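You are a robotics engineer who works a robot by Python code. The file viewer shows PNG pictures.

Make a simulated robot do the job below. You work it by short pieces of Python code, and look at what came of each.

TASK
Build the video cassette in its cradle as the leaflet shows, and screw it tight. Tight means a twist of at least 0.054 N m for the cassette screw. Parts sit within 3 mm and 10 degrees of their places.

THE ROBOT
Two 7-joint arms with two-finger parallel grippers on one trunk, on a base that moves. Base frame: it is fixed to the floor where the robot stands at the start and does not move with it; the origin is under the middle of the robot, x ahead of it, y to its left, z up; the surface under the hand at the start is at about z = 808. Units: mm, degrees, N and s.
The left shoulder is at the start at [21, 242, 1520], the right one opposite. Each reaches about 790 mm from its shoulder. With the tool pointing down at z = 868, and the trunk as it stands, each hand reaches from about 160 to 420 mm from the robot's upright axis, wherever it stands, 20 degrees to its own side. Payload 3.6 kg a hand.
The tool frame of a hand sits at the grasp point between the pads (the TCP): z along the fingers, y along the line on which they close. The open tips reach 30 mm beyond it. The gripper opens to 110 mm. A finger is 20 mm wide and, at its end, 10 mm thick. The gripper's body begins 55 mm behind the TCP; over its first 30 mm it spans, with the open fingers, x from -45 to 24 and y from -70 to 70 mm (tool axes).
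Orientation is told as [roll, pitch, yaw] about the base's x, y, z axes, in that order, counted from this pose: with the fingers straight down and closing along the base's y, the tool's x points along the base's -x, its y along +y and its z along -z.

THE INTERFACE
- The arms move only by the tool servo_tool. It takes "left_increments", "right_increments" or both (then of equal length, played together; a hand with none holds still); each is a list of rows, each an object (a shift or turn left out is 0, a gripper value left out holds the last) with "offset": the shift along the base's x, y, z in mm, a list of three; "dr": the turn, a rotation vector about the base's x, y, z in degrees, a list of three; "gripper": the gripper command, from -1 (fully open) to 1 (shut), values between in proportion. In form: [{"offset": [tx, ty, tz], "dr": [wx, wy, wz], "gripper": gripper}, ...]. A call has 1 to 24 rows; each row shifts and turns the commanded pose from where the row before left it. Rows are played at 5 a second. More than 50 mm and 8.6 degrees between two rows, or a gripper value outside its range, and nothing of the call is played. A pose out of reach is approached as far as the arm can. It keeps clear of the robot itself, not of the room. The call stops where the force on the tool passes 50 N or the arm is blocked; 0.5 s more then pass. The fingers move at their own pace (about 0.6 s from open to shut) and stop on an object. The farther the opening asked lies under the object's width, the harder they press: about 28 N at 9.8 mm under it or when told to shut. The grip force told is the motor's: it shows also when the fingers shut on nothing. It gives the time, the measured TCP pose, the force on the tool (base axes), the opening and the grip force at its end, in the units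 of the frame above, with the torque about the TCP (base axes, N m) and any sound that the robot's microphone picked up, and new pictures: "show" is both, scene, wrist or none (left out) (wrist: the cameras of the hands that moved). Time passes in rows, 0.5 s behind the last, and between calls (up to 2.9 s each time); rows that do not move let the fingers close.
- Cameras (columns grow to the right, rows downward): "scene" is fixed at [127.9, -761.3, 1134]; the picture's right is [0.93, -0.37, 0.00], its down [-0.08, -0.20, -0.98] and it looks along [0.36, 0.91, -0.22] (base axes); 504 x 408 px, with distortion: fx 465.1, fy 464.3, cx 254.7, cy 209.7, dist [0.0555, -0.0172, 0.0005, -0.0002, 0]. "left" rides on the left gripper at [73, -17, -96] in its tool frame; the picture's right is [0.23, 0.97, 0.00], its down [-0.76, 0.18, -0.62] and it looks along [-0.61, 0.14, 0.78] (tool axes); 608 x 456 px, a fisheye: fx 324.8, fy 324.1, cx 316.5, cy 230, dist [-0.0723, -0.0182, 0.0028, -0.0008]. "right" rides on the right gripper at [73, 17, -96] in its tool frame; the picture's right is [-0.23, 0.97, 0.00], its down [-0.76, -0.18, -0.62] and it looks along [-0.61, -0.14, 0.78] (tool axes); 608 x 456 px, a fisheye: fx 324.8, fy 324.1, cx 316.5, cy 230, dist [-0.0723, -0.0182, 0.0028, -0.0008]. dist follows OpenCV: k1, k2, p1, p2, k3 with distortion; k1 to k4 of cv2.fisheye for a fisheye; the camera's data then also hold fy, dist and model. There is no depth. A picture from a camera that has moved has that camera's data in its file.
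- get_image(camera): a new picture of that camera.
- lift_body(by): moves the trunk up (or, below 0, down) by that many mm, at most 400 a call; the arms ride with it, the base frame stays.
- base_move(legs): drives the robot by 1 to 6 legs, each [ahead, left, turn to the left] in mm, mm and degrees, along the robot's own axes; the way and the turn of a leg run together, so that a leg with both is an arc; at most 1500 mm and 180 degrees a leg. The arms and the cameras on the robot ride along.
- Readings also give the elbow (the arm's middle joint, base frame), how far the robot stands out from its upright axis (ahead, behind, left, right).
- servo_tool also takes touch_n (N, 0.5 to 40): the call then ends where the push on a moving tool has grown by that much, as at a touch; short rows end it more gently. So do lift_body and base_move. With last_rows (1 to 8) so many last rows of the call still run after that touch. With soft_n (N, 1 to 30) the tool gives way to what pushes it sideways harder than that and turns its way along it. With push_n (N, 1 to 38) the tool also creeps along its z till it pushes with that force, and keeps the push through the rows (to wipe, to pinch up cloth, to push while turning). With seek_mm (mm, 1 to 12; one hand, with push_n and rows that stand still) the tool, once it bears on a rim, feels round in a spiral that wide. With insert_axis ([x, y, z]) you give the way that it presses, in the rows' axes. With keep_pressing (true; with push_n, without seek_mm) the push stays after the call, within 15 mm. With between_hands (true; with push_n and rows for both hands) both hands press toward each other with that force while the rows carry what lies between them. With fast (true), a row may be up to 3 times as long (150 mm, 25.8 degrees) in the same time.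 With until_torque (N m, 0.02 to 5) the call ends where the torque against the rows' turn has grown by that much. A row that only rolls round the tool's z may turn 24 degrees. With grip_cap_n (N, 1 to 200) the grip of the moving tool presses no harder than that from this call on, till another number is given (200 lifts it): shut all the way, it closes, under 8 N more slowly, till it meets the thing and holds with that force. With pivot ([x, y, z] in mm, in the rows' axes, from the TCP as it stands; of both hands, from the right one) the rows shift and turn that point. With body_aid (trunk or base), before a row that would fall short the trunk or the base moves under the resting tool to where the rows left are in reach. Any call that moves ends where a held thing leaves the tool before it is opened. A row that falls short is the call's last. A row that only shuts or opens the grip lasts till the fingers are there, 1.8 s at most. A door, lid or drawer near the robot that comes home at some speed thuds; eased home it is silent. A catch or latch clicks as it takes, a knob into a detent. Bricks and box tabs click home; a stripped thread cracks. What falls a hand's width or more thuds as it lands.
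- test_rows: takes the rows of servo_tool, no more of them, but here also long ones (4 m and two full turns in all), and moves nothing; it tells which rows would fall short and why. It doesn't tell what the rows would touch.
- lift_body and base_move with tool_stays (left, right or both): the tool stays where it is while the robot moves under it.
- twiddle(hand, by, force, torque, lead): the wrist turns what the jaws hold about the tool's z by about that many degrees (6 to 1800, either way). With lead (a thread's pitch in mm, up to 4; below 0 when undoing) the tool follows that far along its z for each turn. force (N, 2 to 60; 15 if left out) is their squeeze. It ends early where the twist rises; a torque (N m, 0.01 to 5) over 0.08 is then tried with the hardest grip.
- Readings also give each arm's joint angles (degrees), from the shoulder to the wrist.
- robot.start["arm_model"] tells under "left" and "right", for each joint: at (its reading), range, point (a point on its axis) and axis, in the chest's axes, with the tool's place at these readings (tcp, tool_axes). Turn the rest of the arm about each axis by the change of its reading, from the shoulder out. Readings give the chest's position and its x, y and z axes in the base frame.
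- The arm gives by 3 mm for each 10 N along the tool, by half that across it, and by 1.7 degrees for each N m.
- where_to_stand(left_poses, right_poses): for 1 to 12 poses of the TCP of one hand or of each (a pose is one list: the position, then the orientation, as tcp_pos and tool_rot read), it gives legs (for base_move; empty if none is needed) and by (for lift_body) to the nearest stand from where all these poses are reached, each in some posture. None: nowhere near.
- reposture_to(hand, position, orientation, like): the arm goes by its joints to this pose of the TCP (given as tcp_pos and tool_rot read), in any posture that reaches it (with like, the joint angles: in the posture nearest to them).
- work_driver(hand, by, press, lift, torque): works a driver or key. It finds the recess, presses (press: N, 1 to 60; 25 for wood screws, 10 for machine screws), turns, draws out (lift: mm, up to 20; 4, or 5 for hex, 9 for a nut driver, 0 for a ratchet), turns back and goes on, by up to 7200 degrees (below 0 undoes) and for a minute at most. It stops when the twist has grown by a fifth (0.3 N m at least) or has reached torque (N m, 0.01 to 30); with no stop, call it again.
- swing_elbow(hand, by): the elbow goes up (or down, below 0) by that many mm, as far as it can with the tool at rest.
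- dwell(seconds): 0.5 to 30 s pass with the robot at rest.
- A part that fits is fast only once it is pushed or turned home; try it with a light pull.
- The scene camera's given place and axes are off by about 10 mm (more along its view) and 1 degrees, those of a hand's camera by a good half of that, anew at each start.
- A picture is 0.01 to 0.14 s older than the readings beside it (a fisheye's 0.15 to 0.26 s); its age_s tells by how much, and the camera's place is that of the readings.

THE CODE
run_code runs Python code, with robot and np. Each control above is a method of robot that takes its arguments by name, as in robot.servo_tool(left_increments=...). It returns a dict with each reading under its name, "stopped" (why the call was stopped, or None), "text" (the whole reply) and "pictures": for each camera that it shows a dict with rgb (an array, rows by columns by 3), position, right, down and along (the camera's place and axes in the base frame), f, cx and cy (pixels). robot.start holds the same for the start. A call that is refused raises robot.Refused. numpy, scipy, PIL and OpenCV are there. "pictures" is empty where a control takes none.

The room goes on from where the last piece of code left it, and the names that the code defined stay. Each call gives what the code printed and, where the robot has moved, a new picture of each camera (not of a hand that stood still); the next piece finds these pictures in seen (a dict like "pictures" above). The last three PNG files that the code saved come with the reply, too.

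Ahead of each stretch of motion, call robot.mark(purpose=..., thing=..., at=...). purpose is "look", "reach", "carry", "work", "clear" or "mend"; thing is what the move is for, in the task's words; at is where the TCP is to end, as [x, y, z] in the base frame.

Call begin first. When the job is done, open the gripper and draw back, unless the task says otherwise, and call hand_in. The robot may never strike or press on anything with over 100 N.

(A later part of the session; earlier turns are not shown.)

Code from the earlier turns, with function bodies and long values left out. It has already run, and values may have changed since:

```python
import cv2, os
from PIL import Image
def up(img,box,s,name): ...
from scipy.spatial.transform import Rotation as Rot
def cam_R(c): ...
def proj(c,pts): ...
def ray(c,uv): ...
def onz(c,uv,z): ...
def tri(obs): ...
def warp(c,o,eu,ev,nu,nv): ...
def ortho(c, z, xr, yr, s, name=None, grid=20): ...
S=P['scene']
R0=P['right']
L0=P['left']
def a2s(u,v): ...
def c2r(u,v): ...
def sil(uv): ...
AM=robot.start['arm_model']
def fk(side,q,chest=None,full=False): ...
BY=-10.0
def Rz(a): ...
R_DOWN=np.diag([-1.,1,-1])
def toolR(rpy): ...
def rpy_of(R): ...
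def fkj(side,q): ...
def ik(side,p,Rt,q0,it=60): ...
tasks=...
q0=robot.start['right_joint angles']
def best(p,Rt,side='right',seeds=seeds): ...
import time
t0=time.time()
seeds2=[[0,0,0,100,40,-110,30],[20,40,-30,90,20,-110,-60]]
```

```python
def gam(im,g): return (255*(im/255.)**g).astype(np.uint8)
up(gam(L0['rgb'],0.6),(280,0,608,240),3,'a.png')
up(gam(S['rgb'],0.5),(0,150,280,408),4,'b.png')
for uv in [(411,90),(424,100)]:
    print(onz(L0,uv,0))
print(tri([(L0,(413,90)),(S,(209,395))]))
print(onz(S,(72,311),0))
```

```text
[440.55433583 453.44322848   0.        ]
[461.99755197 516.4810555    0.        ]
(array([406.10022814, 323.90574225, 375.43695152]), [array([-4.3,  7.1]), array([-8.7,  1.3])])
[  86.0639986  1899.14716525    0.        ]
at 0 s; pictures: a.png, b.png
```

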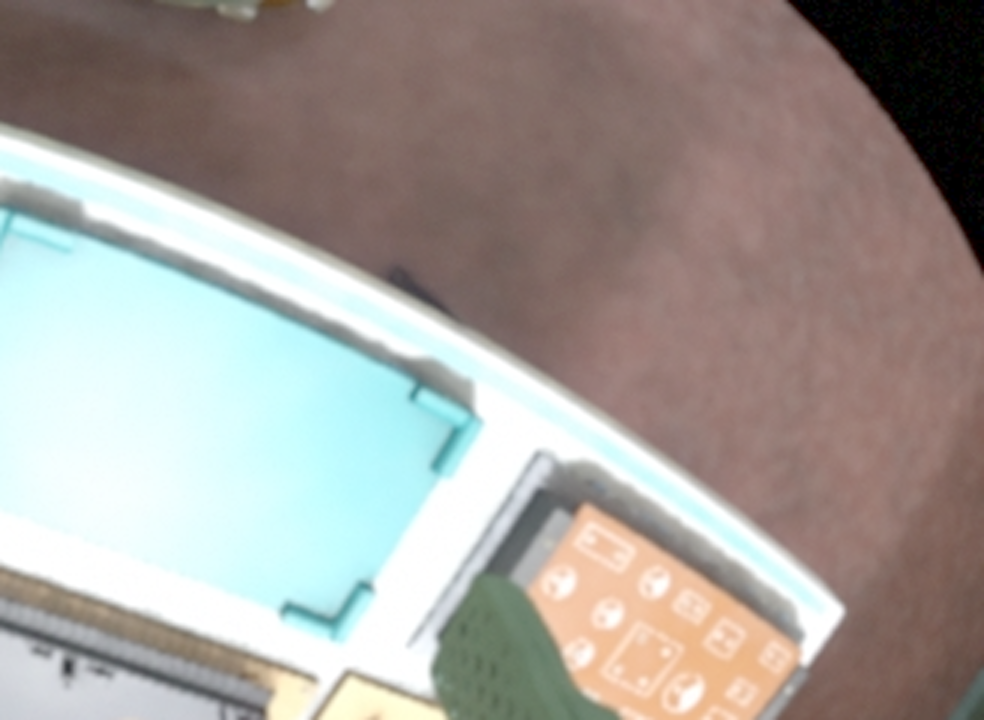

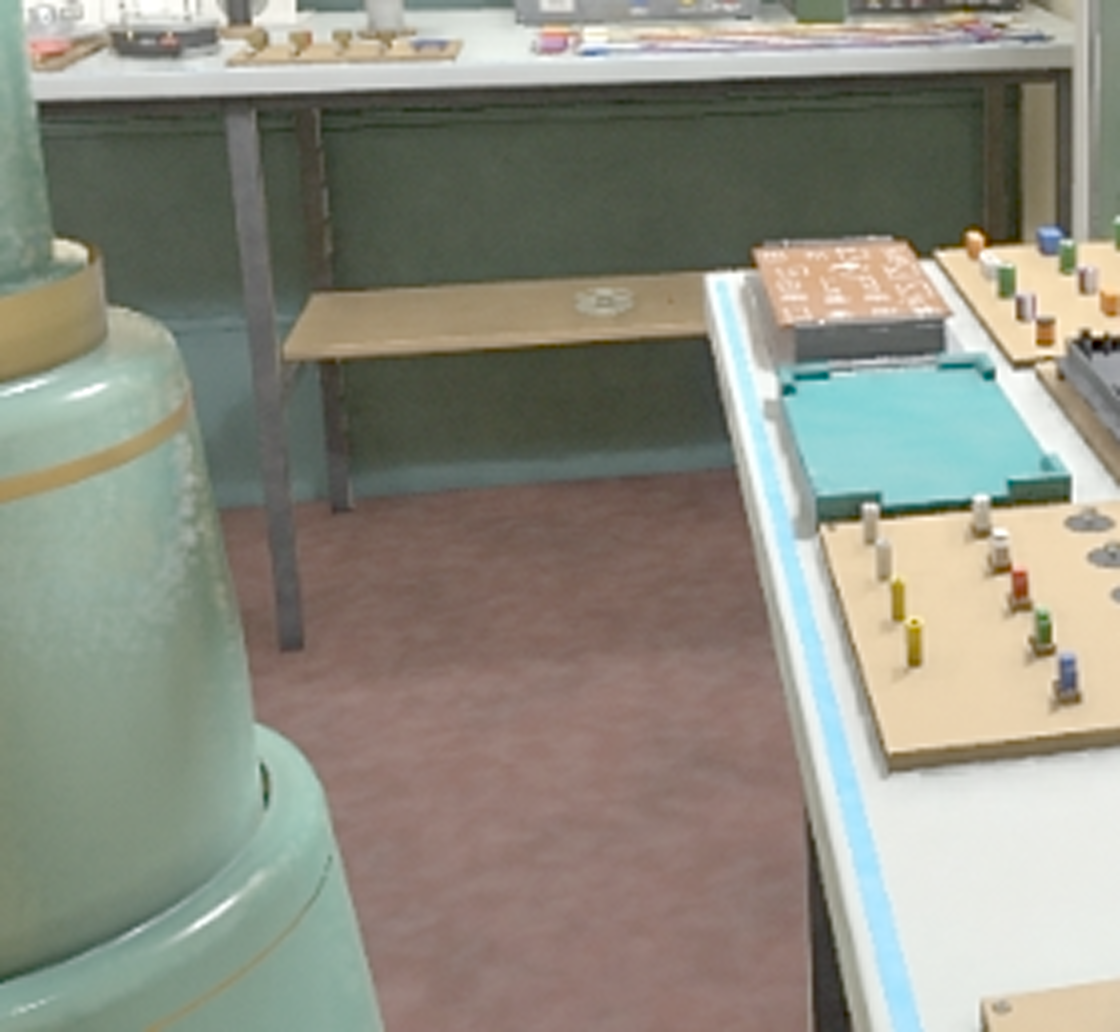

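```python
def B(u,v,z): return Rz(BY)@np.array([u,v,z],float)
def toB(p): return Rz(-BY)@np.array(p,float)
CAM_T=np.array([73,17,-96.])
def lookpose(s0,v,d=165,pitch=50):
    cam=np.array([725+0.5*s0-0.866*d,v,810+0.866*s0+0.5*d])
    R=toolR([0,-pitch,0]); return cam-R@CAM_T,R
bu,bv,h,lift=75,280,25,-170
for sd in ([q0],seeds2):
  for a in [(190,-25),(100,75),(50,190)]:
    p,R=lookpose(*a)
    sc,q,err,mg,el=best(Rz(-h)@(p-np.array([bu,bv,1519+lift])),Rz(-h)@R,seeds=sd)
    print(a,np.round(p),round(sc),np.round(q))
  for n,(u,v,z,yw) in tasks.items():
    p=Rz(-h)@np.array([u-bu,v-bv,z-(1519+lift)])
    sc,q,err,mg,el=best(p,toolR([0,0,yw-h]),seeds=sd); print('  ',n,round(sc),np.round(q),round(el[2]+1519+lift))
print(onz(L0,(387,2),250),onz(L0,(360,5),250),onz(L0,(557,203),808),toB(onz(L0,(557,203),808)))
```

```text
(190, -25) [ 798.  -42. 1051.] 22 [ 69.  -1.  96.  78. 140.  66.  87.]
(100, 75) [753.  58. 973.] 7 [ 41. -15.  68.  84. 157.  59. 116.]
(50, 190) [728. 173. 930.] 2 [ 28. -21.  47.  79. 150.  44. 148.]
   cr 5 [-17. -18.   9. 111. 130. 110. 155.] 1056
   crFL 2 [-20. -21.  -6. 107. 124. 107. 170.] 1066
   crFR 5 [-28. -18.  20. 120. 141. 106. 146.] 1071
   cr90 18 [-18.  -5.  -1. 111. 138. 114.  77.] 1045
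   scrFL -117 [-14. -23. -12. 135.  59. 164. 108.] 1066
   scrFR -173 [  4. -23.  40. 144.  60. 164.  58.] 1057
   low 14 [ 11.  -9.  19.  83. 132. 112.  61.] 1051
   reel1 8 [ 50. -15.  64.  38. 102.  81. 161.] 1162
   reel2 12 [ 47. -11.  68.  53. 106.  87. 140.] 1143
   up 16 [ 22.  -7.  63.  86. 122. 110.  19.] 1064
   spr 26 [ 43.   3.  76.  57. 111.  92.  28.] 1126
   sm 2 [ -5. -21.  71. 116. 140. 115.  95.] 1049
   drv 36 [ 81.  13.  99. 105.  68. 103.  53.] 1297
(190, -25) [ 798.  -42. 1051.] 53 [ 20.  30.  22.  78.  38. -69.  18.]
(100, 75) [753.  58. 973.] 44 [ 12.  21.  10.  84.  22. -60.  34.]
(50, 190) [728. 173. 930.] 38 [ 15.  15.  -6.  79.   4. -59.  53.]
   cr 33 [ -15.   15.  -17.  111.   46. -112.   83.] 1049
   crFL 30 [ -11.    7.  -30.  107.   39. -115.   94.] 1039
   crFR 24 [ -32.   20.   -7.  120.   45. -103.   72.] 1084
   cr90 33 [  -7.   31.  -33.  111.   54. -105.    7.] 1072
   scrFL -88 [ -14.  -23.  -12.  135.   33. -164.   82.] 1066
   scrFR -161 [   5.  -23.   42.  144.   34. -164.   30.] 1057
   low 51 [  14.   28.  -28.   83.   63. -102.  -12.] 1082
   reel1 29 [ 40.   6. -11.  38.  39. -92.  55.] 1131
   reel2 37 [  30.   14.   -0.   53.   43. -100.   48.] 1101
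   up 58 [ -7.  43.  -3.  86.  71. -94. -37.] 1118
   spr 55 [ 18.  35.  -2.  57.  63. -96. -53.] 1114
   sm 26 [ -40.    6.   33.  116.   56. -101.   30.] 1097
   drv 35 [  71.   12.   93.  105.  -32. -118.  -52.] 1249
[155.58797812 223.09015132 250.        ] [191.24018933 154.32187156 250.        ] [392.0767282  504.36261771 808.        ] [298.53855226 564.7836256  808.        ]
at 0 s; pictures: none, as the robot has not moved
```

```python
ALL=[]  # every right-hand picture with its pose, for calibration
ST={}
def upd(r,quiet=False):
    for k,v in r.items():
        if k not in('pictures','text'): ST[k]=v
    if not quiet:
        print('stop',r.get('stopped'),'| t',r.get('time'),'| R',np.round(toB(ST['right_tcp_pos']),1),np.round(ST['right_tool_rot'],1),'F',ST.get('right_ft_force'),'open',ST.get('right_opening'),'grip',ST.get('right_finger_force'),'q',np.round(ST['right_joint angles']))
    return r
upd(robot.start)
ALL.append(dict(R0,name='start',tcp=np.array(ST['right_tcp_pos']),rot=np.array(ST['right_tool_rot'])))
robot.mark(purpose='reach',thing='stand at the cassette cradle',at=[626,129,1148])
r=upd(robot.base_move(legs=[[157,247,15]]));print(r['text'])
```

```text
stop None | t 0.0 | R [ 490.4 -176.9 1148.1] [ 0.1 -0.1  0. ] F [0.2, 0.6, -1.1] open 110.1 grip 0.2 q [ 27. -12.  17.  90. 102. 146. 104.]
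stop None | t 2.7 | R [ 592.   240.8 1149.2] [-0.1  0.  15.2] F [-0.3, -0.1, -1.0] open 110.1 grip 0.1 q [ 27. -12.  17.  90. 102. 146. 104.]
time: 2.7
left_tcp_pos: [433.6, 419.9, 1065.7]
left_tool_rot: [-0.1, 0.0, 15.1]
left_ft_force: [-0.5, 0.1, 0.1]
left_torque: [0.01, 0.01, -0.01]
left_opening: 110.0
left_finger_force: 0.1
left_joint angles: [8.9, -2.9, -29.7, 94.9, 49.4, -130.8, 77.8]
left_elbow: [155.7, 492.5, 1217.0]
right_tcp_pos: [624.8, 134.3, 1149.2]
right_tool_rot: [-0.1, 0.0, 15.2]
right_ft_force: [-0.3, -0.1, -1.0]
right_torque: [-0.02, 0.01, 0.02]
right_opening: 110.1
right_finger_force: 0.1
right_joint angles: [26.9, -12.4, 17.1, 89.9, 101.7, 145.9, 103.6]
right_elbow: [347.8, 138.1, 1255.9]
trunk travel left (down, up): [-633.0, 130.0]
robot x, y, heading: [121.3, 266.6, 15.3]
stands out: [504.0, 297.0, 302.0, 328.0]
chest position: [124.7, 266.4, 1519.1]
chest axes: [[0.9656, 0.2599, -0.0047], [-0.2599, 0.9656, -0.0007], [0.0043, 0.0019, 1.0]]
at 3 s; pictures: scene, right, left
```

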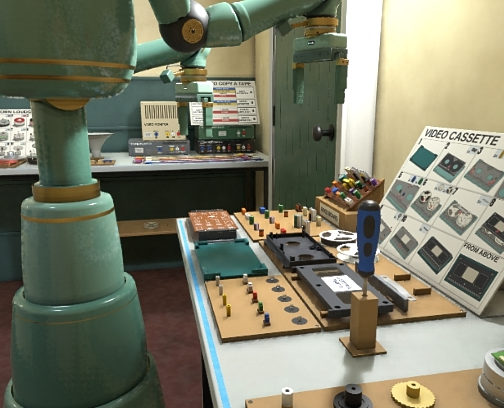

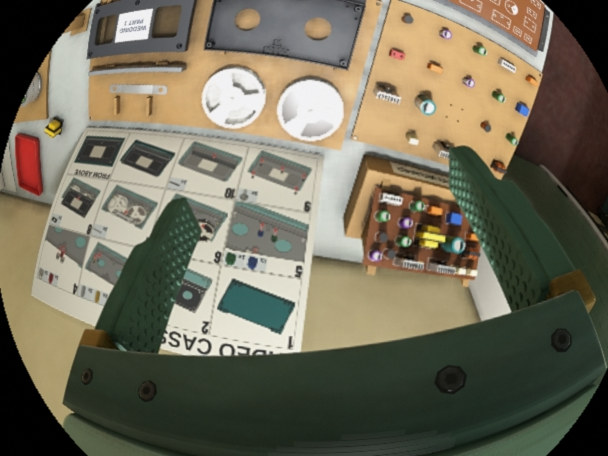

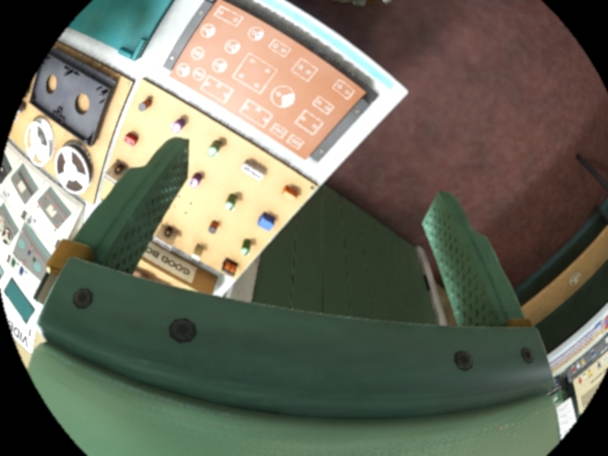

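```python
def keep(c,name):
    d=dict(c,name=name,tcp=np.array(ST['right_tcp_pos']),rot=np.array(ST['right_tool_rot']));ALL.append(d);return d
R1=keep(seen['right'],'stand')
up(R1['rgb'],(20,110,340,360),4,'a.png')
def leaf(c,name=None,sr=(-10,330),vr=(-160,290),s=2.5,u0=725,ang=60):
    ca,sa=np.cos(np.radians(ang)),np.sin(np.radians(ang))
    o=B(u0+ca*sr[1],vr[1],810+sa*sr[1])
    im=warp(c,o,B(0,-1/s,0),B(-ca/s,0,-sa/s),int((vr[1]-vr[0])*s),int((sr[1]-sr[0])*s))
    if name: Image.fromarray(im).save(name)
    return im
leaf(R1,'b.png');leaf(R0,'c.png')
```

```text
at 3 s; pictures: a.png, b.png, c.png
```

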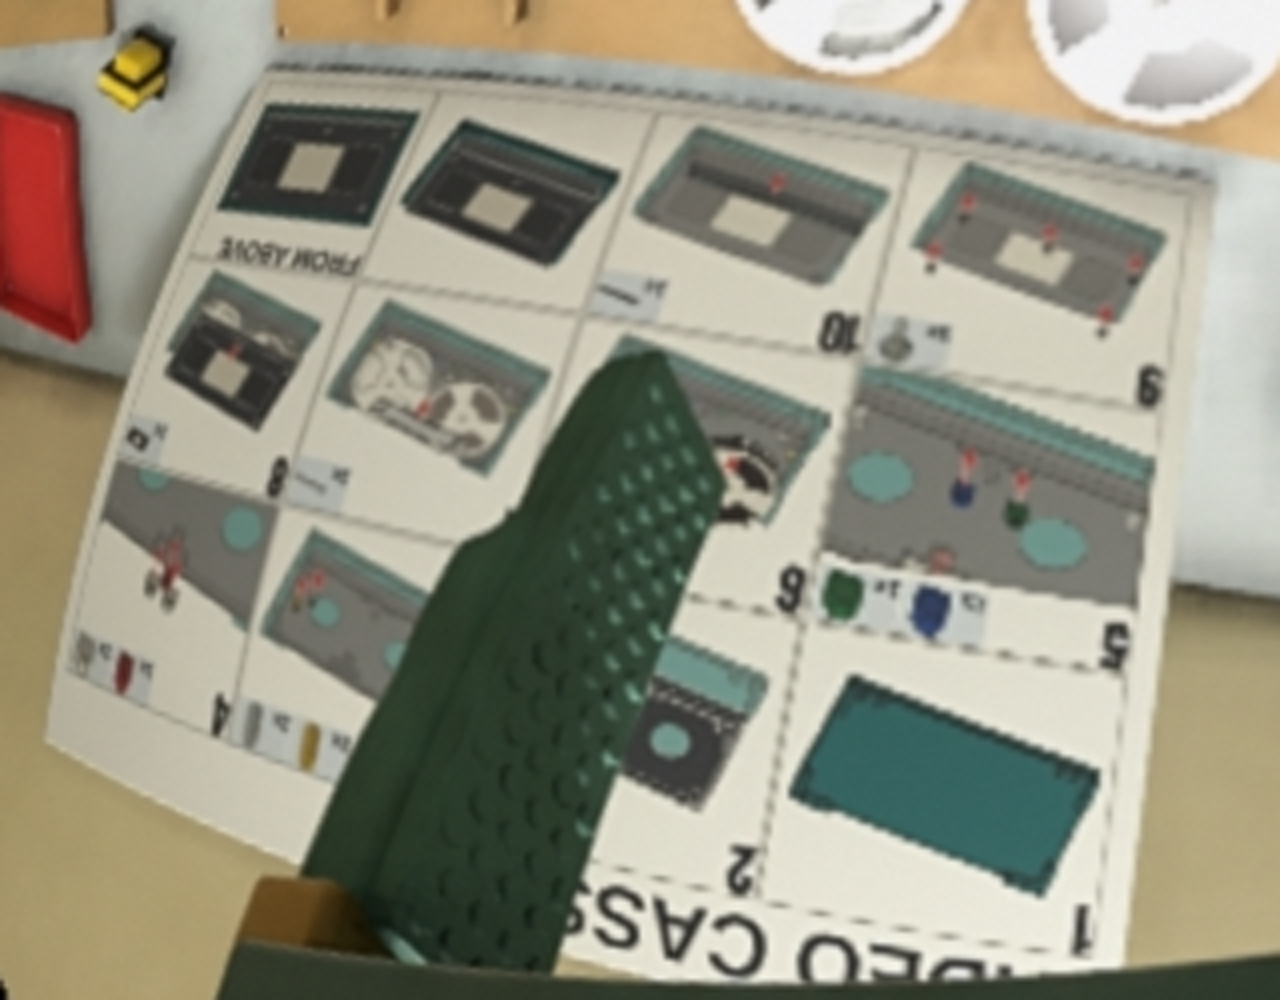

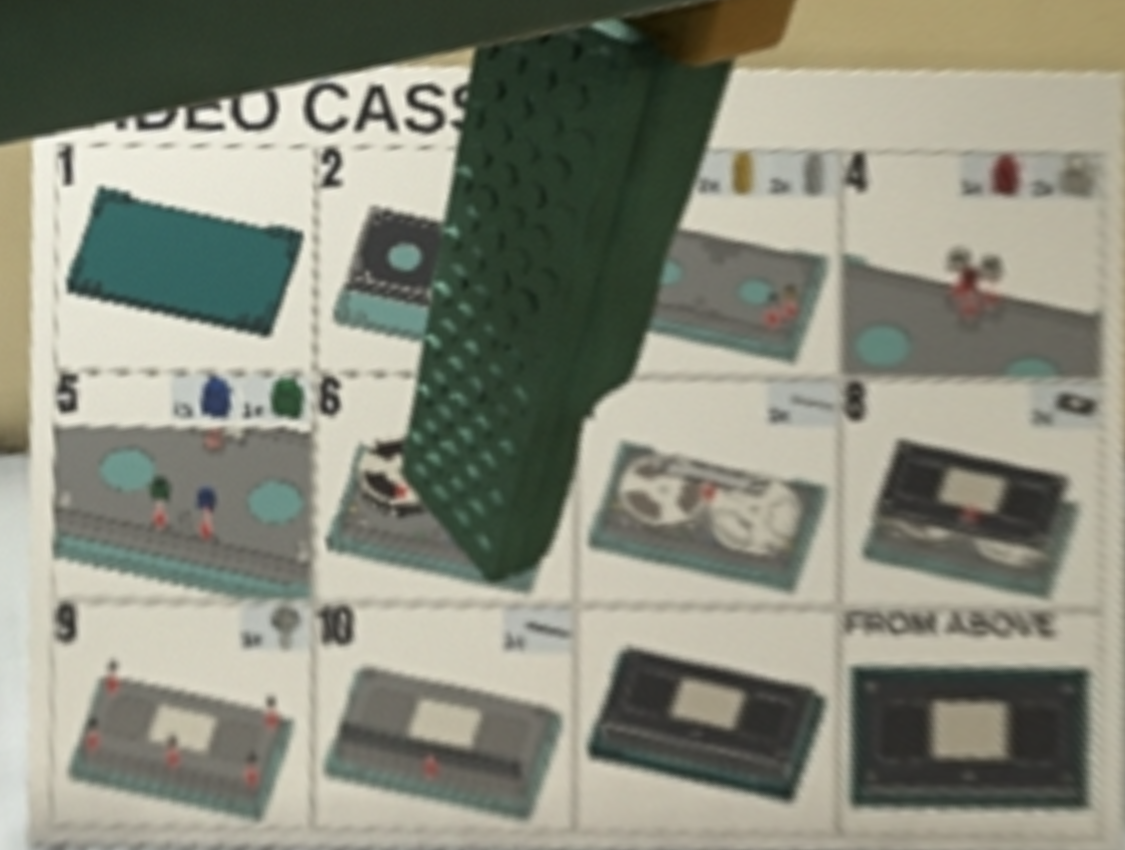

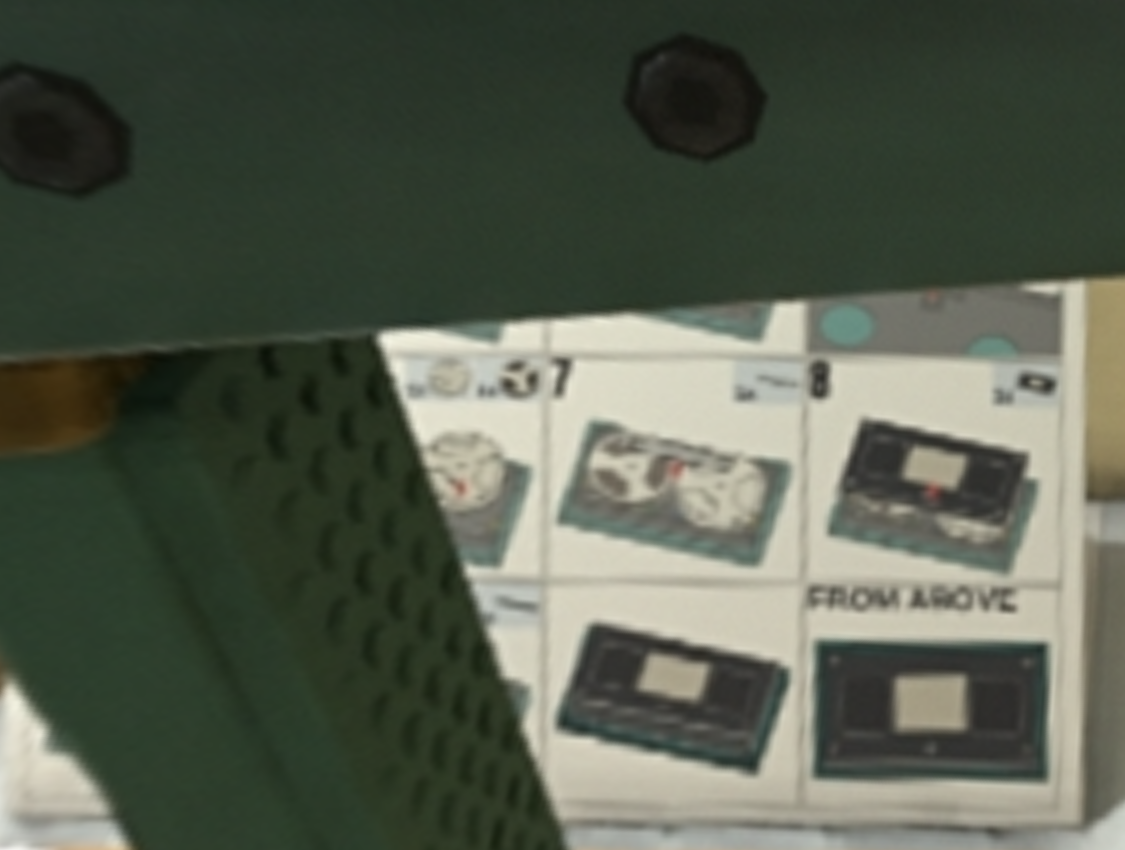

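```python
def l2p(c,u,v,s=2.5,sr=(-10,330),vr=(-160,290),u0=725,ang=60):
    ca,sa=np.cos(np.radians(ang)),np.sin(np.radians(ang))
    ss=sr[1]-v/s
    return proj(c,B(u0+ca*ss,vr[1]-u/s,810+sa*ss))
X=[]
for a,b in [((837,607),(803,582)),((579,605),(546,580)),((840,378),(806,355)),((852,667),(816,641)),((1088,806),(1047,779)),((881,346),(847,325)),((708,492),(674,470))]:
    x,e=tri([(R1,l2p(R1,*a)),(R0,l2p(R0,*b))]);X.append(toB(x));print(np.round(toB(x),1),e)
X=np.array(X);A=np.c_[np.ones(len(X)),X[:,1],X[:,2]-810];co=np.linalg.lstsq(A,X[:,0],rcond=None)[0];print(co,np.degrees(np.arctan2(1,co[2])))
```

```text
[760.9 -34.5 902.1] [array([-0.8,  2.1]), array([ 0.4, -2.1])]
[760.7  64.9 903.6] [array([-0.8,  2.2]), array([ 0.4, -1.9])]
[804.9 -36.  978.4] [array([-0.7,  2.2]), array([ 0.3, -2.2])]
[748.9 -39.7 882.9] [array([-0.8,  2. ]), array([ 0.4, -2. ])]
[ 721.9 -129.5  837.2] [array([-0.6,  1.6]), array([ 0.4, -1.9])]
[811.  -51.9 988.6] [array([-0.6,  2. ]), array([ 0.3, -2. ])]
[782.5  15.2 940.4] [array([-0.7,  2. ]), array([ 0.3, -1.8])]
[ 7.05954900e+02 -1.72436508e-03  5.88011858e-01] 59.543966981509946
at 3 s; pictures: none, as the robot has not moved
```

```python
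def lookpose(s0,v,d=172,pitch=50):
    cam=np.array([708+0.5*s0-0.866*d,v,810+0.866*s0+0.5*d])
    R=toolR([0,-pitch,0]); return cam-R@CAM_T,R
def chest(): return np.array(ST['chest position']),np.array(ST['chest axes']).T
pA,RA=lookpose(195,-5)
pT=pA+np.array([-50,0,130])
cp,cR=chest()
sc,qT,err,mg,el=best(cR.T@(B(*pT)-cp),cR.T@Rz(BY)@RA,seeds=seeds2)
print(pA,pT,sc,np.round(qT),rpy_of(Rz(BY)@RA))
qa=np.array(ST['right_joint angles'])
for t in np.linspace(0,1,11):
    p,R=fk('right',qa+(qT-qa)*t,chest());print(np.round(toB(p)),np.round(toB(R[:,2]),2))
```

```text
[ 777.01176205  -22.         1059.08363382] [ 727.01176205  -22.         1189.08363382] 48.42164458165628 [  4.  25.  23.  95.  37. -69.  25.] [-7.9513867e-16 -5.0000000e+01 -1.0000000e+01]
[ 593.  239. 1149.] [ 0. -0. -1.]
[ 634.  134. 1156.] [ 0.2  -0.4  -0.89]
[ 669.   49. 1200.] [ 0.38 -0.7  -0.6 ]
[ 699.   -2. 1264.] [ 0.54 -0.81 -0.22]
[ 724.  -13. 1327.] [ 0.67 -0.73  0.14]
[ 745.    6. 1368.] [ 0.79 -0.48  0.38]
[ 762.   40. 1376.] [ 0.89 -0.16  0.43]
[ 771.   68. 1348.] [0.95 0.12 0.28]
[ 771.   71. 1295.] [ 0.97  0.26 -0.02]
[ 756.   41. 1235.] [ 0.91  0.22 -0.36]
[ 727.  -22. 1189.] [ 0.77  0.   -0.64]
at 3 s; pictures: none, as the robot has not moved
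```

```python
robot.mark(purpose='look',thing='leaflet',at=list(np.round(B(*pA))))
r=upd(robot.reposture_to(hand='right',position=list(map(float,B(*pT))),orientation=[0,-50,-10],like=list(map(float,qT))))
print(r['text'])
if r['stopped'] is None:
    r=upd(robot.lift_body(by=-130));print(r['text'])
```

```text
stop None | t 7.9 | R [ 727.4  -21.1 1189.8] [  0.2 -49.8 -10. ] F [-0.8, -0.6, 0.9] open 110.1 grip 0.0 q [  4.  26.  22.  95.  37. -69.  26.]
time: 7.9
left_tcp_pos: [434.4, 419.4, 1066.4]
left_tool_rot: [-0.1, 0.0, 15.1]
left_ft_force: [0.2, -0.2, -0.1]
left_torque: [-0.01, 0.02, 0.01]
left_opening: 110.0
left_finger_force: 0.1
left_joint angles: [9.0, -2.9, -29.8, 94.7, 49.3, -130.6, 77.7]
left_elbow: [155.7, 492.5, 1217.0]
right_tcp_pos: [712.7, -147.1, 1189.8]
right_tool_rot: [0.2, -49.8, -10.0]
right_ft_force: [-0.8, -0.6, 0.9]
right_torque: [0.0, -0.01, 0.0]
right_opening: 110.1
right_finger_force: 0.0
right_joint angles: [4.1, 26.5, 22.4, 95.0, 37.0, -68.6, 26.1]
right_elbow: [286.6, -96.5, 1248.0]
trunk travel left (down, up): [-633.0, 130.0]
robot x, y, heading: [121.3, 266.3, 15.3]
stands out: [517.0, 297.0, 302.0, 624.0]
chest position: [123.0, 265.4, 1518.9]
chest axes: [[0.9657, 0.2597, -0.0043], [-0.2597, 0.9657, 0.0002], [0.0042, 0.0009, 1.0]]
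stop None | t 10.0 | R [ 726.8  -21.8 1058.8] [  0.2 -50.  -10. ] F [-0.2, 0.0, -0.1] open 110.1 grip 0.0 q [  3.  29.  21.  97.  38. -68.  29.]
time: 10.0
left_tcp_pos: [434.0, 418.8, 937.4]
left_tool_rot: [-0.1, 0.0, 15.1]
left_ft_force: [0.3, -0.2, 0.5]
left_torque: [0.0, 0.0, 0.01]
left_opening: 110.0
left_finger_force: 0.0
left_joint angles: [8.6, -3.1, -29.6, 96.7, 49.0, -131.7, 78.1]
left_elbow: [160.0, 492.8, 1083.6]
right_tcp_pos: [712.0, -147.7, 1058.8]
right_tool_rot: [0.2, -50.0, -10.0]
right_ft_force: [-0.2, 0.0, -0.1]
right_torque: [-0.02, -0.03, 0.04]
right_opening: 110.1
right_finger_force: 0.0
right_joint angles: [2.6, 29.0, 21.2, 96.8, 38.0, -67.9, 29.1]
right_elbow: [282.7, -105.2, 1120.3]
trunk travel left (down, up): [-503.0, 260.0]
robot x, y, heading: [121.3, 266.3, 15.3]
stands out: [516.0, 297.0, 302.0, 624.0]
chest position: [131.0, 268.0, 1389.0]
chest axes: [[0.9653, 0.2596, -0.0268], [-0.2597, 0.9657, 0.0], [0.0259, 0.0069, 0.9996]]
at 10 s; pictures: scene, right, left
```

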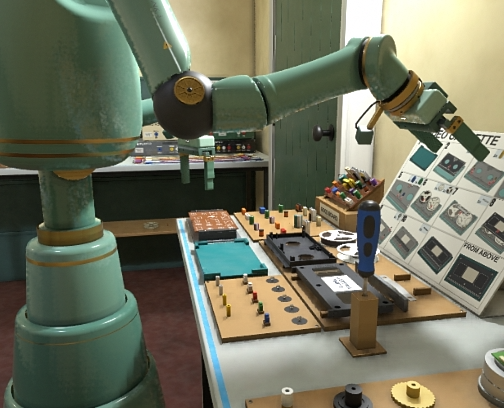

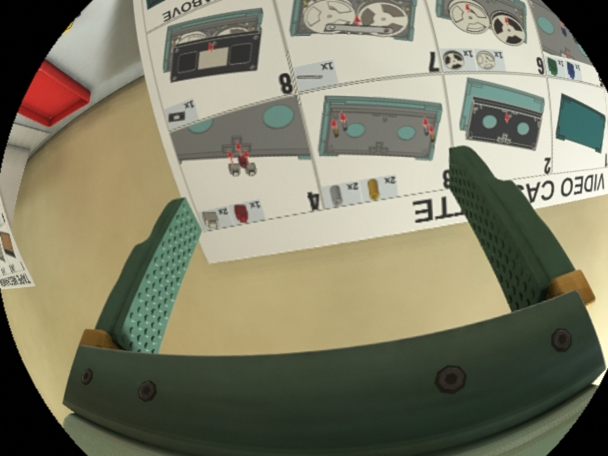

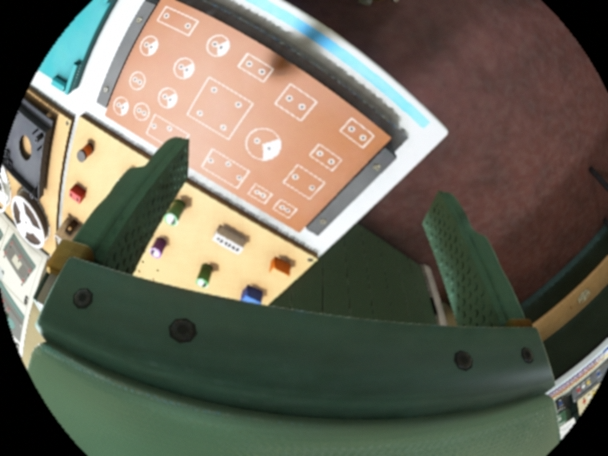

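```python
def snap(name,n=6,cam='right'):
    ims=[];c=None
    for i in range(n):
        r=robot.get_image(camera=cam);c=r['pictures'][cam];ims.append(c['rgb'].astype(np.float32))
        if i==0 and name=='?': print(r['text'])
    upd(r,True)
    c=dict(c);c['rgb']=np.clip(np.mean(ims,0)+.5,0,255).astype(np.uint8);c['f32']=np.mean(ims,0)
    c['noise']=float(np.std(ims[0]-ims[-1])/1.41)
    return keep(c,name) if cam=='right' else c
R2=snap('leafA');print(R2['noise'],ST['time'])
def sharp(im,s=4,a=1.0):
    f=im.astype(np.float32);return np.clip(f+a*(f-cv2.GaussianBlur(f,(0,0),s)),0,255).astype(np.uint8)
leaf(R2,'a.png',u0=708)
Image.fromarray(sharp(leaf(R2,None,sr=(180,285),vr=(-145,75),s=6.5,u0=708),5)).save('b.png')
Image.fromarray(sharp(leaf(R2,None,sr=(110,285),vr=(-40,190),s=6,u0=708),5)).save('c.png')
```

```text
1.6064740419387817 10.0
at 10 s; pictures: a.png, b.png, c.png
```

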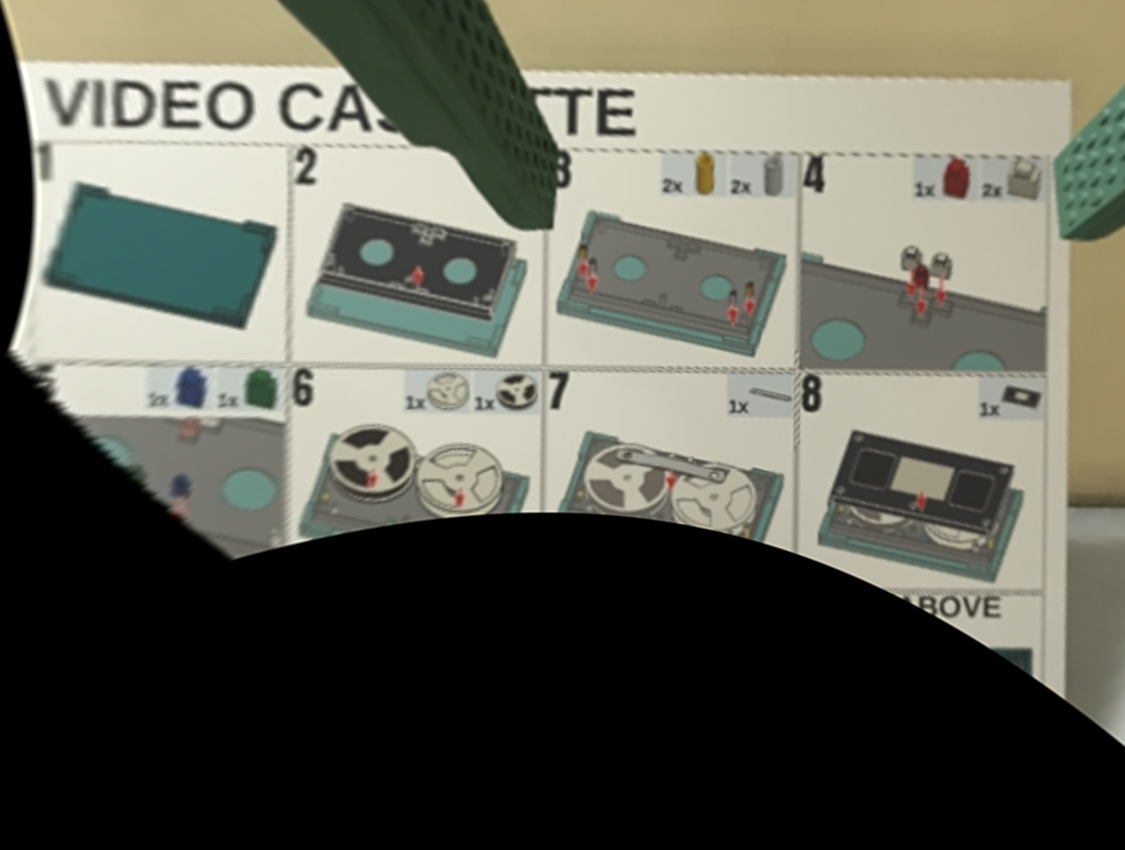

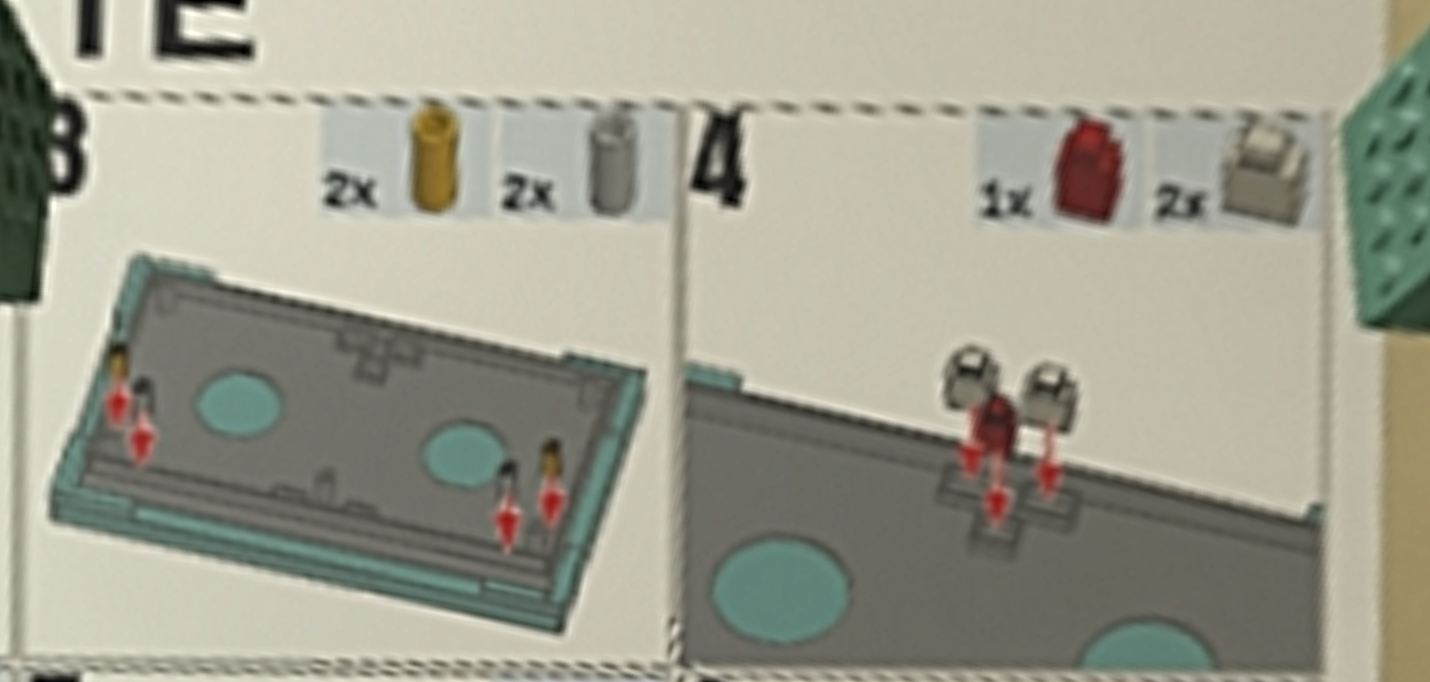

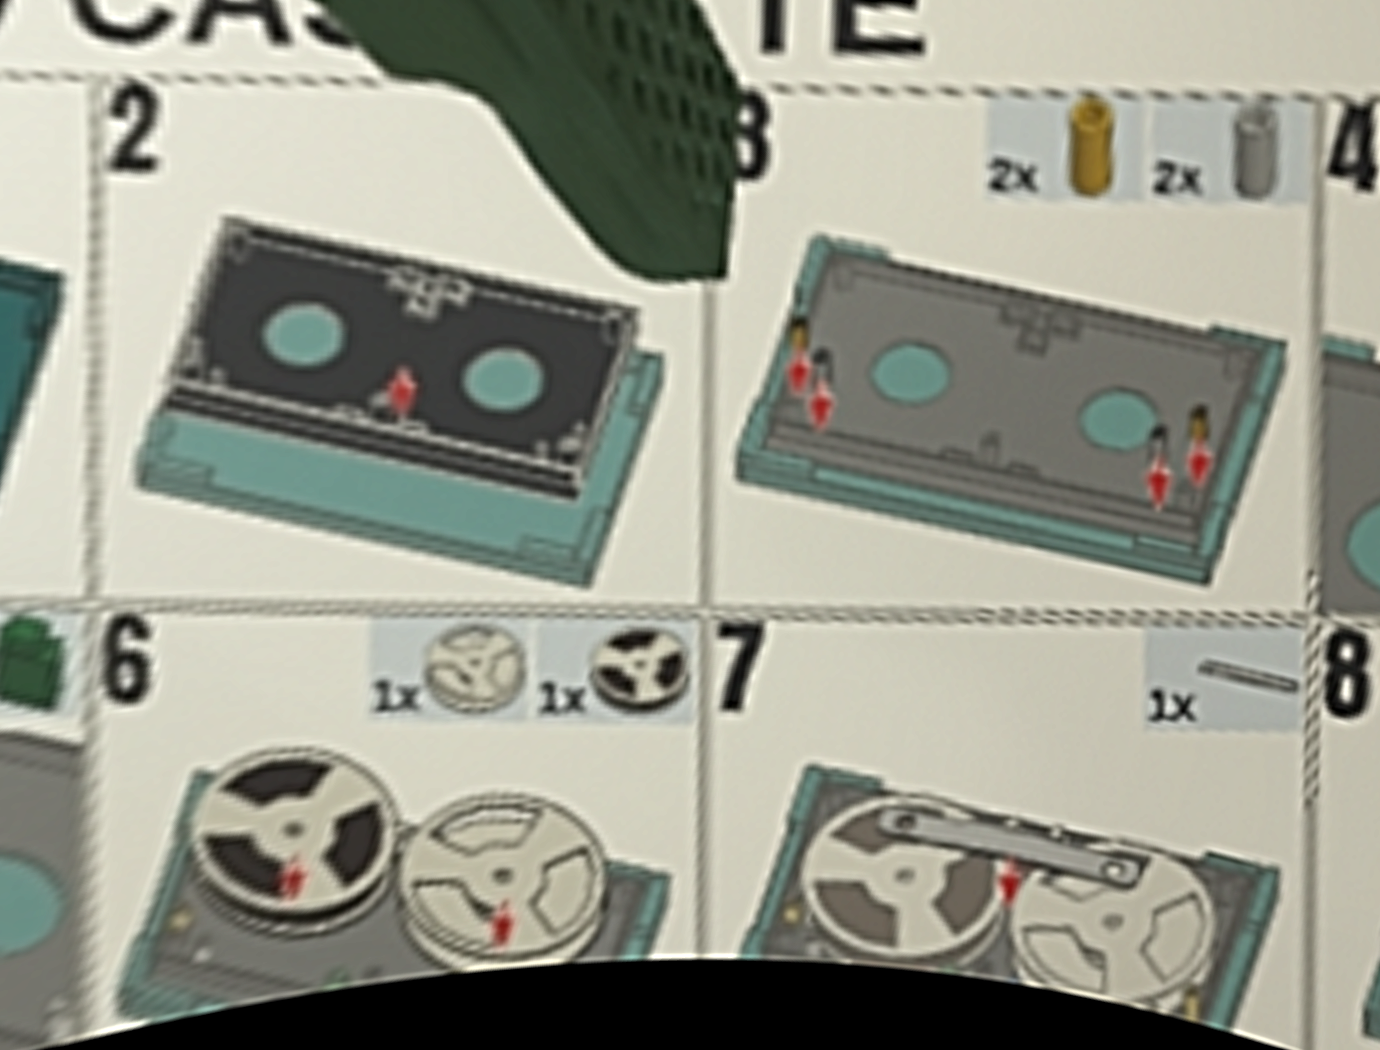

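```python
from scipy.spatial.transform import Slerp
def cur():
    return toB(ST['right_tcp_pos']),Rz(-BY)@toolR(ST['right_tool_rot'])
def gcmd(w): return float(np.clip(1-2*w/110,-1,1))
def rows_for(wps,v=40,w=7.5,start=None):
    p,R=start if start is not None else cur();rows=[]
    for wp in wps:
        p1=np.array(wp['p'],float) if wp.get('p') is not None else p;R1_=wp.get('R',R)
        rv=Rot.from_matrix(R1_@R.T).as_rotvec(degrees=True)
        n=max(wp.get('n',1),int(np.ceil(np.linalg.norm(p1-p)/wp.get('v',v)-1e-6)),int(np.ceil(np.linalg.norm(rv)/wp.get('w',w)-1e-6)))
        for i in range(n):
            row={'offset':[float(x) for x in Rz(BY)@(p1-p)/n],'dr':[float(x) for x in Rz(BY)@rv/n]}
            if wp.get('g') is not None and i==0: row['gripper']=wp['g']
            rows.append(row)
        p,R=p1,R1_
    return rows
def go(wps,v=40,w=7.5,quiet=False,start=None,**kw):
    rows=rows_for(wps,v,w,start)
    while rows:
        r=upd(robot.servo_tool(right_increments=rows[:24],**kw),quiet);rows=rows[24:]
        if r['stopped']: break
    extra=[l for l in r['text'].split('\n') if l.split(':')[0] not in r and l.strip()]
    if extra: print(extra)
    return r
def mark(purpose,thing,p): robot.mark(purpose=purpose,thing=thing,at=[float(round(x,1)) for x in B(*p)])
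def test(wps,**k): print(robot.test_rows(right_increments=rows_for(wps,v=400,w=90))['text'])
pC,RC=lookpose(50,165,d=172,pitch=48)
print(pC)
test([dict(p=pC,R=RC)])
mark('look','leaflet',pC)
r=go([dict(p=pC,R=RC)])
R3=snap('leafC')
leaf(R3,'a.png',u0=708)
Image.fromarray(sharp(leaf(R3,None,sr=(85,195),vr=(60,285),s=6.5,u0=708),5)).save('b.png')
Image.fromarray(sharp(leaf(R3,None,sr=(0,100),vr=(-40,285),s=5,u0=708),4)).save('c.png')
```

```text
[704.23643751 148.         929.31303405]
every row is in reach
stop None | t 11.8 | R [704.9 149.3 929.7] [  0.1 -47.9 -10.1] F [-0.1, -0.5, 0.1] open 110.1 grip 0.0 q [ 10.   7.   7.  81.   2. -52.  38.]
at 12 s; pictures: scene, right, a.png, b.png, c.png
```

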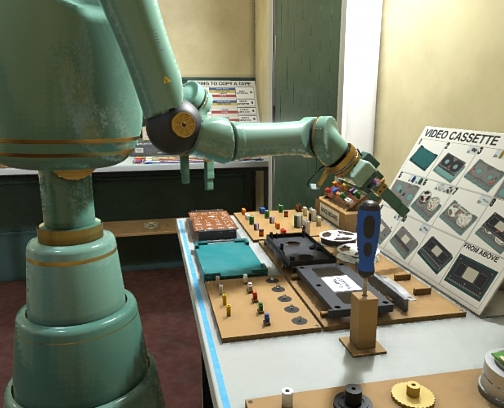

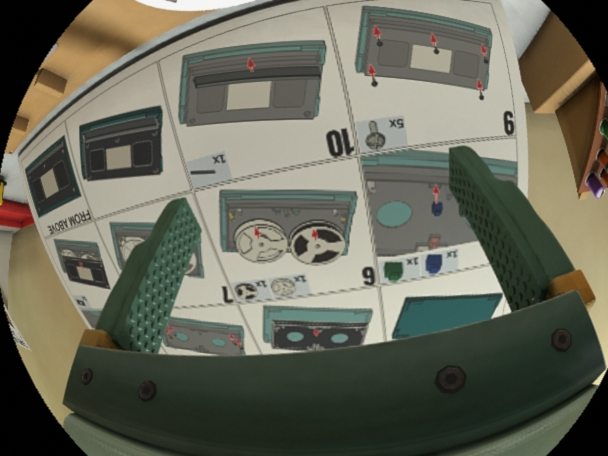

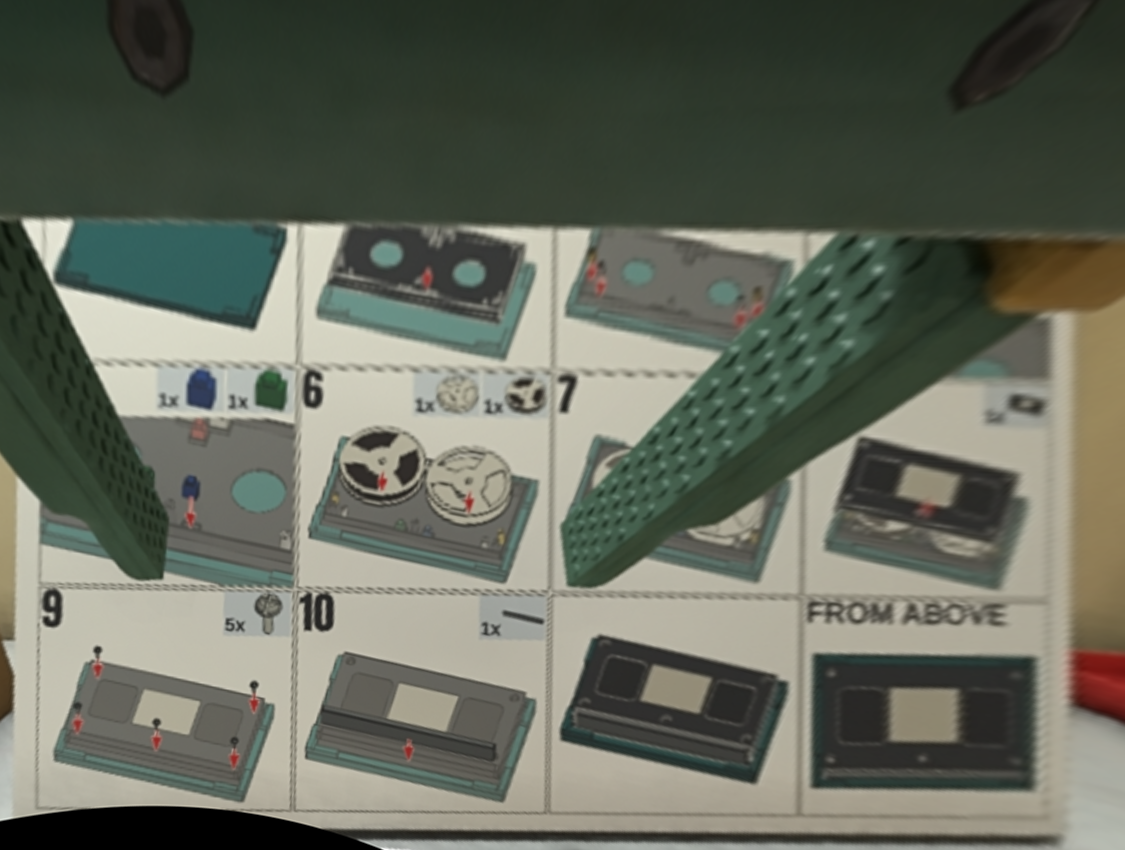

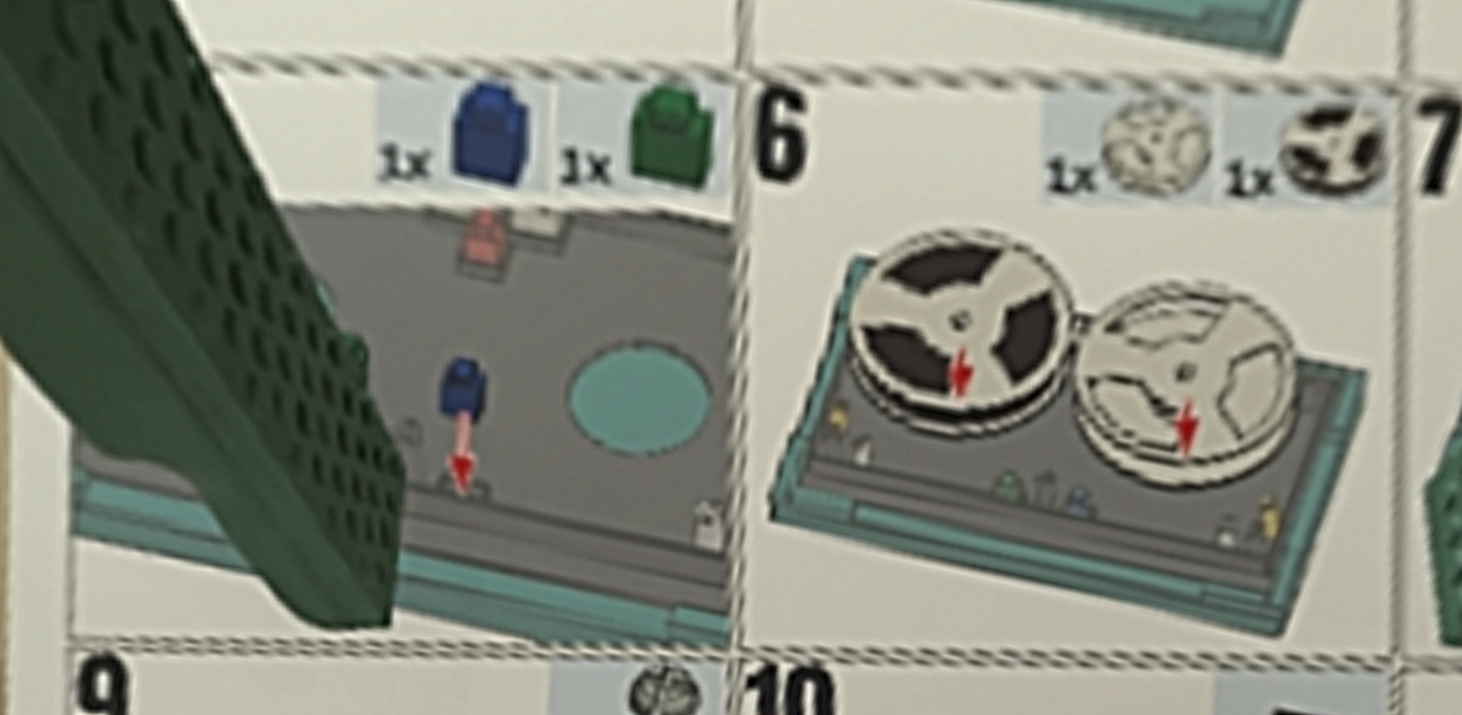

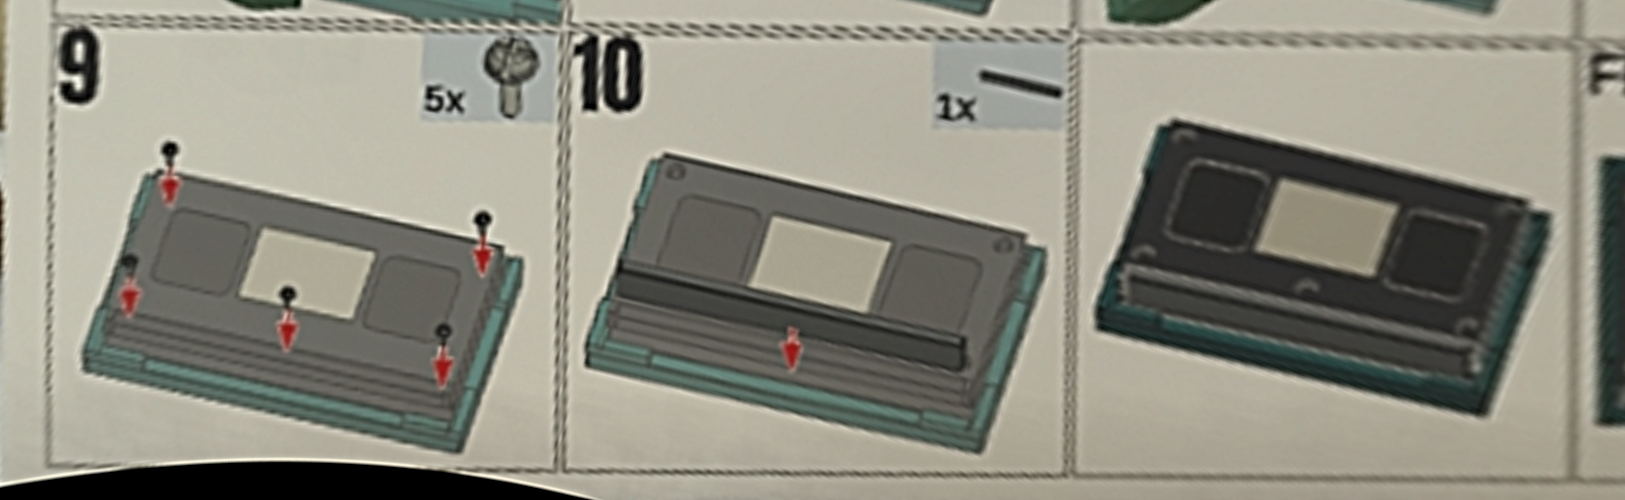

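```python
def RY(yaw,pitch=0): return Rz(yaw)@toolR([0,-pitch,0])
p=np.array([535,172,935.])
mark('reach','lower shell',p)
r=go([dict(p=p,R=RY(0))])
R4=snap('shell0')
def orthoB(c,z,ur,vr,s,name=None,grid=10,g=1.0,lab=20):
    nu=int((vr[1]-vr[0])*s);nv=int((ur[1]-ur[0])*s)
    cc=dict(c)
    if g!=1.0: cc['rgb']=np.clip(255*(np.maximum(c.get('f32',c['rgb']),0)/255.)**g,0,255).astype(np.uint8)
    im=warp(cc,B(ur[1],vr[1],z),B(0,-1/s,0),B(-1/s,0,0),nu,nv).copy()
    if grid:
        for x in np.arange(np.ceil(ur[0]/grid)*grid,ur[1],grid):
            v=int(round((ur[1]-x)*s))
            cv2.putText(im,'%g'%x,(2,v+4),0,0.38,(255,0,255),1)
            for y in np.arange(np.ceil(vr[0]/grid)*grid,vr[1],grid):
                u=int(round((vr[1]-y)*s)); cv2.drawMarker(im,(u,v),(255,0,255),cv2.MARKER_CROSS,3,1)
        for y in np.arange(np.ceil(vr[0]/grid)*grid,vr[1],grid):
            u=int(round((vr[1]-y)*s)); cv2.putText(im,'%g'%y,(u-12,12),0,0.38,(255,0,255),1)
    if name: Image.fromarray(im).save(name)
    return im
def crop(c,box,s,name=None,g=1.0,tick=20,marks=None):
    x0,y0,x1,y1=[int(b) for b in box]
    f=c.get('f32',c['rgb']).astype(np.float32);f=255*(np.maximum(f,0)/255.)**g
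    U,V=np.meshgrid(x0+np.arange(int((x1-x0)*s))/s,y0+np.arange(int((y1-y0)*s))/s)
    im=np.clip(cv2.remap(f,U.astype(np.float32),V.astype(np.float32),cv2.INTER_LANCZOS4),0,255).astype(np.uint8)
    if tick:
        for x in range(int(np.ceil(x0/tick)*tick),x1,tick): cv2.line(im,(int((x-x0)*s),0),(int((x-x0)*s),6),(255,0,255),1);cv2.putText(im,str(x),(int((x-x0)*s)-10,17),0,0.38,(255,0,255),1)
        for y in range(int(np.ceil(y0/tick)*tick),y1,tick): cv2.line(im,(0,int((y-y0)*s)),(6,int((y-y0)*s)),(255,0,255),1);cv2.putText(im,str(y),(8,int((y-y0)*s)+4),0,0.38,(255,0,255),1)
    for m in (marks or []):
        pts=np.atleast_2d(m[0]);q=((pts-[x0,y0])*s*16).round().astype(np.int32)
        if len(pts)==1: cv2.drawMarker(im,tuple(int(a) for a in np.round(q[0]/16)),m[1],cv2.MARKER_CROSS,9,1)
        else: cv2.polylines(im,[q],False,m[1],1,cv2.LINE_AA,4)
    if name: Image.fromarray(im).save(name)
    return im
crop(R4,(110,0,480,230),4,'a.png',g=0.6)
orthoB(R4,826,(470,630),(70,310),6,'b.png',g=0.6)
```

```text
stop None | t 14.1 | R [534.  170.3 933.5] [-0.2 -0.2 -9.7] F [-0.5, 0.3, -1.5] open 110.1 grip 0.2 q [   7.   -2.   12.   99.   44. -131.   60.]
at 14 s; pictures: scene, right, a.png, b.png
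```

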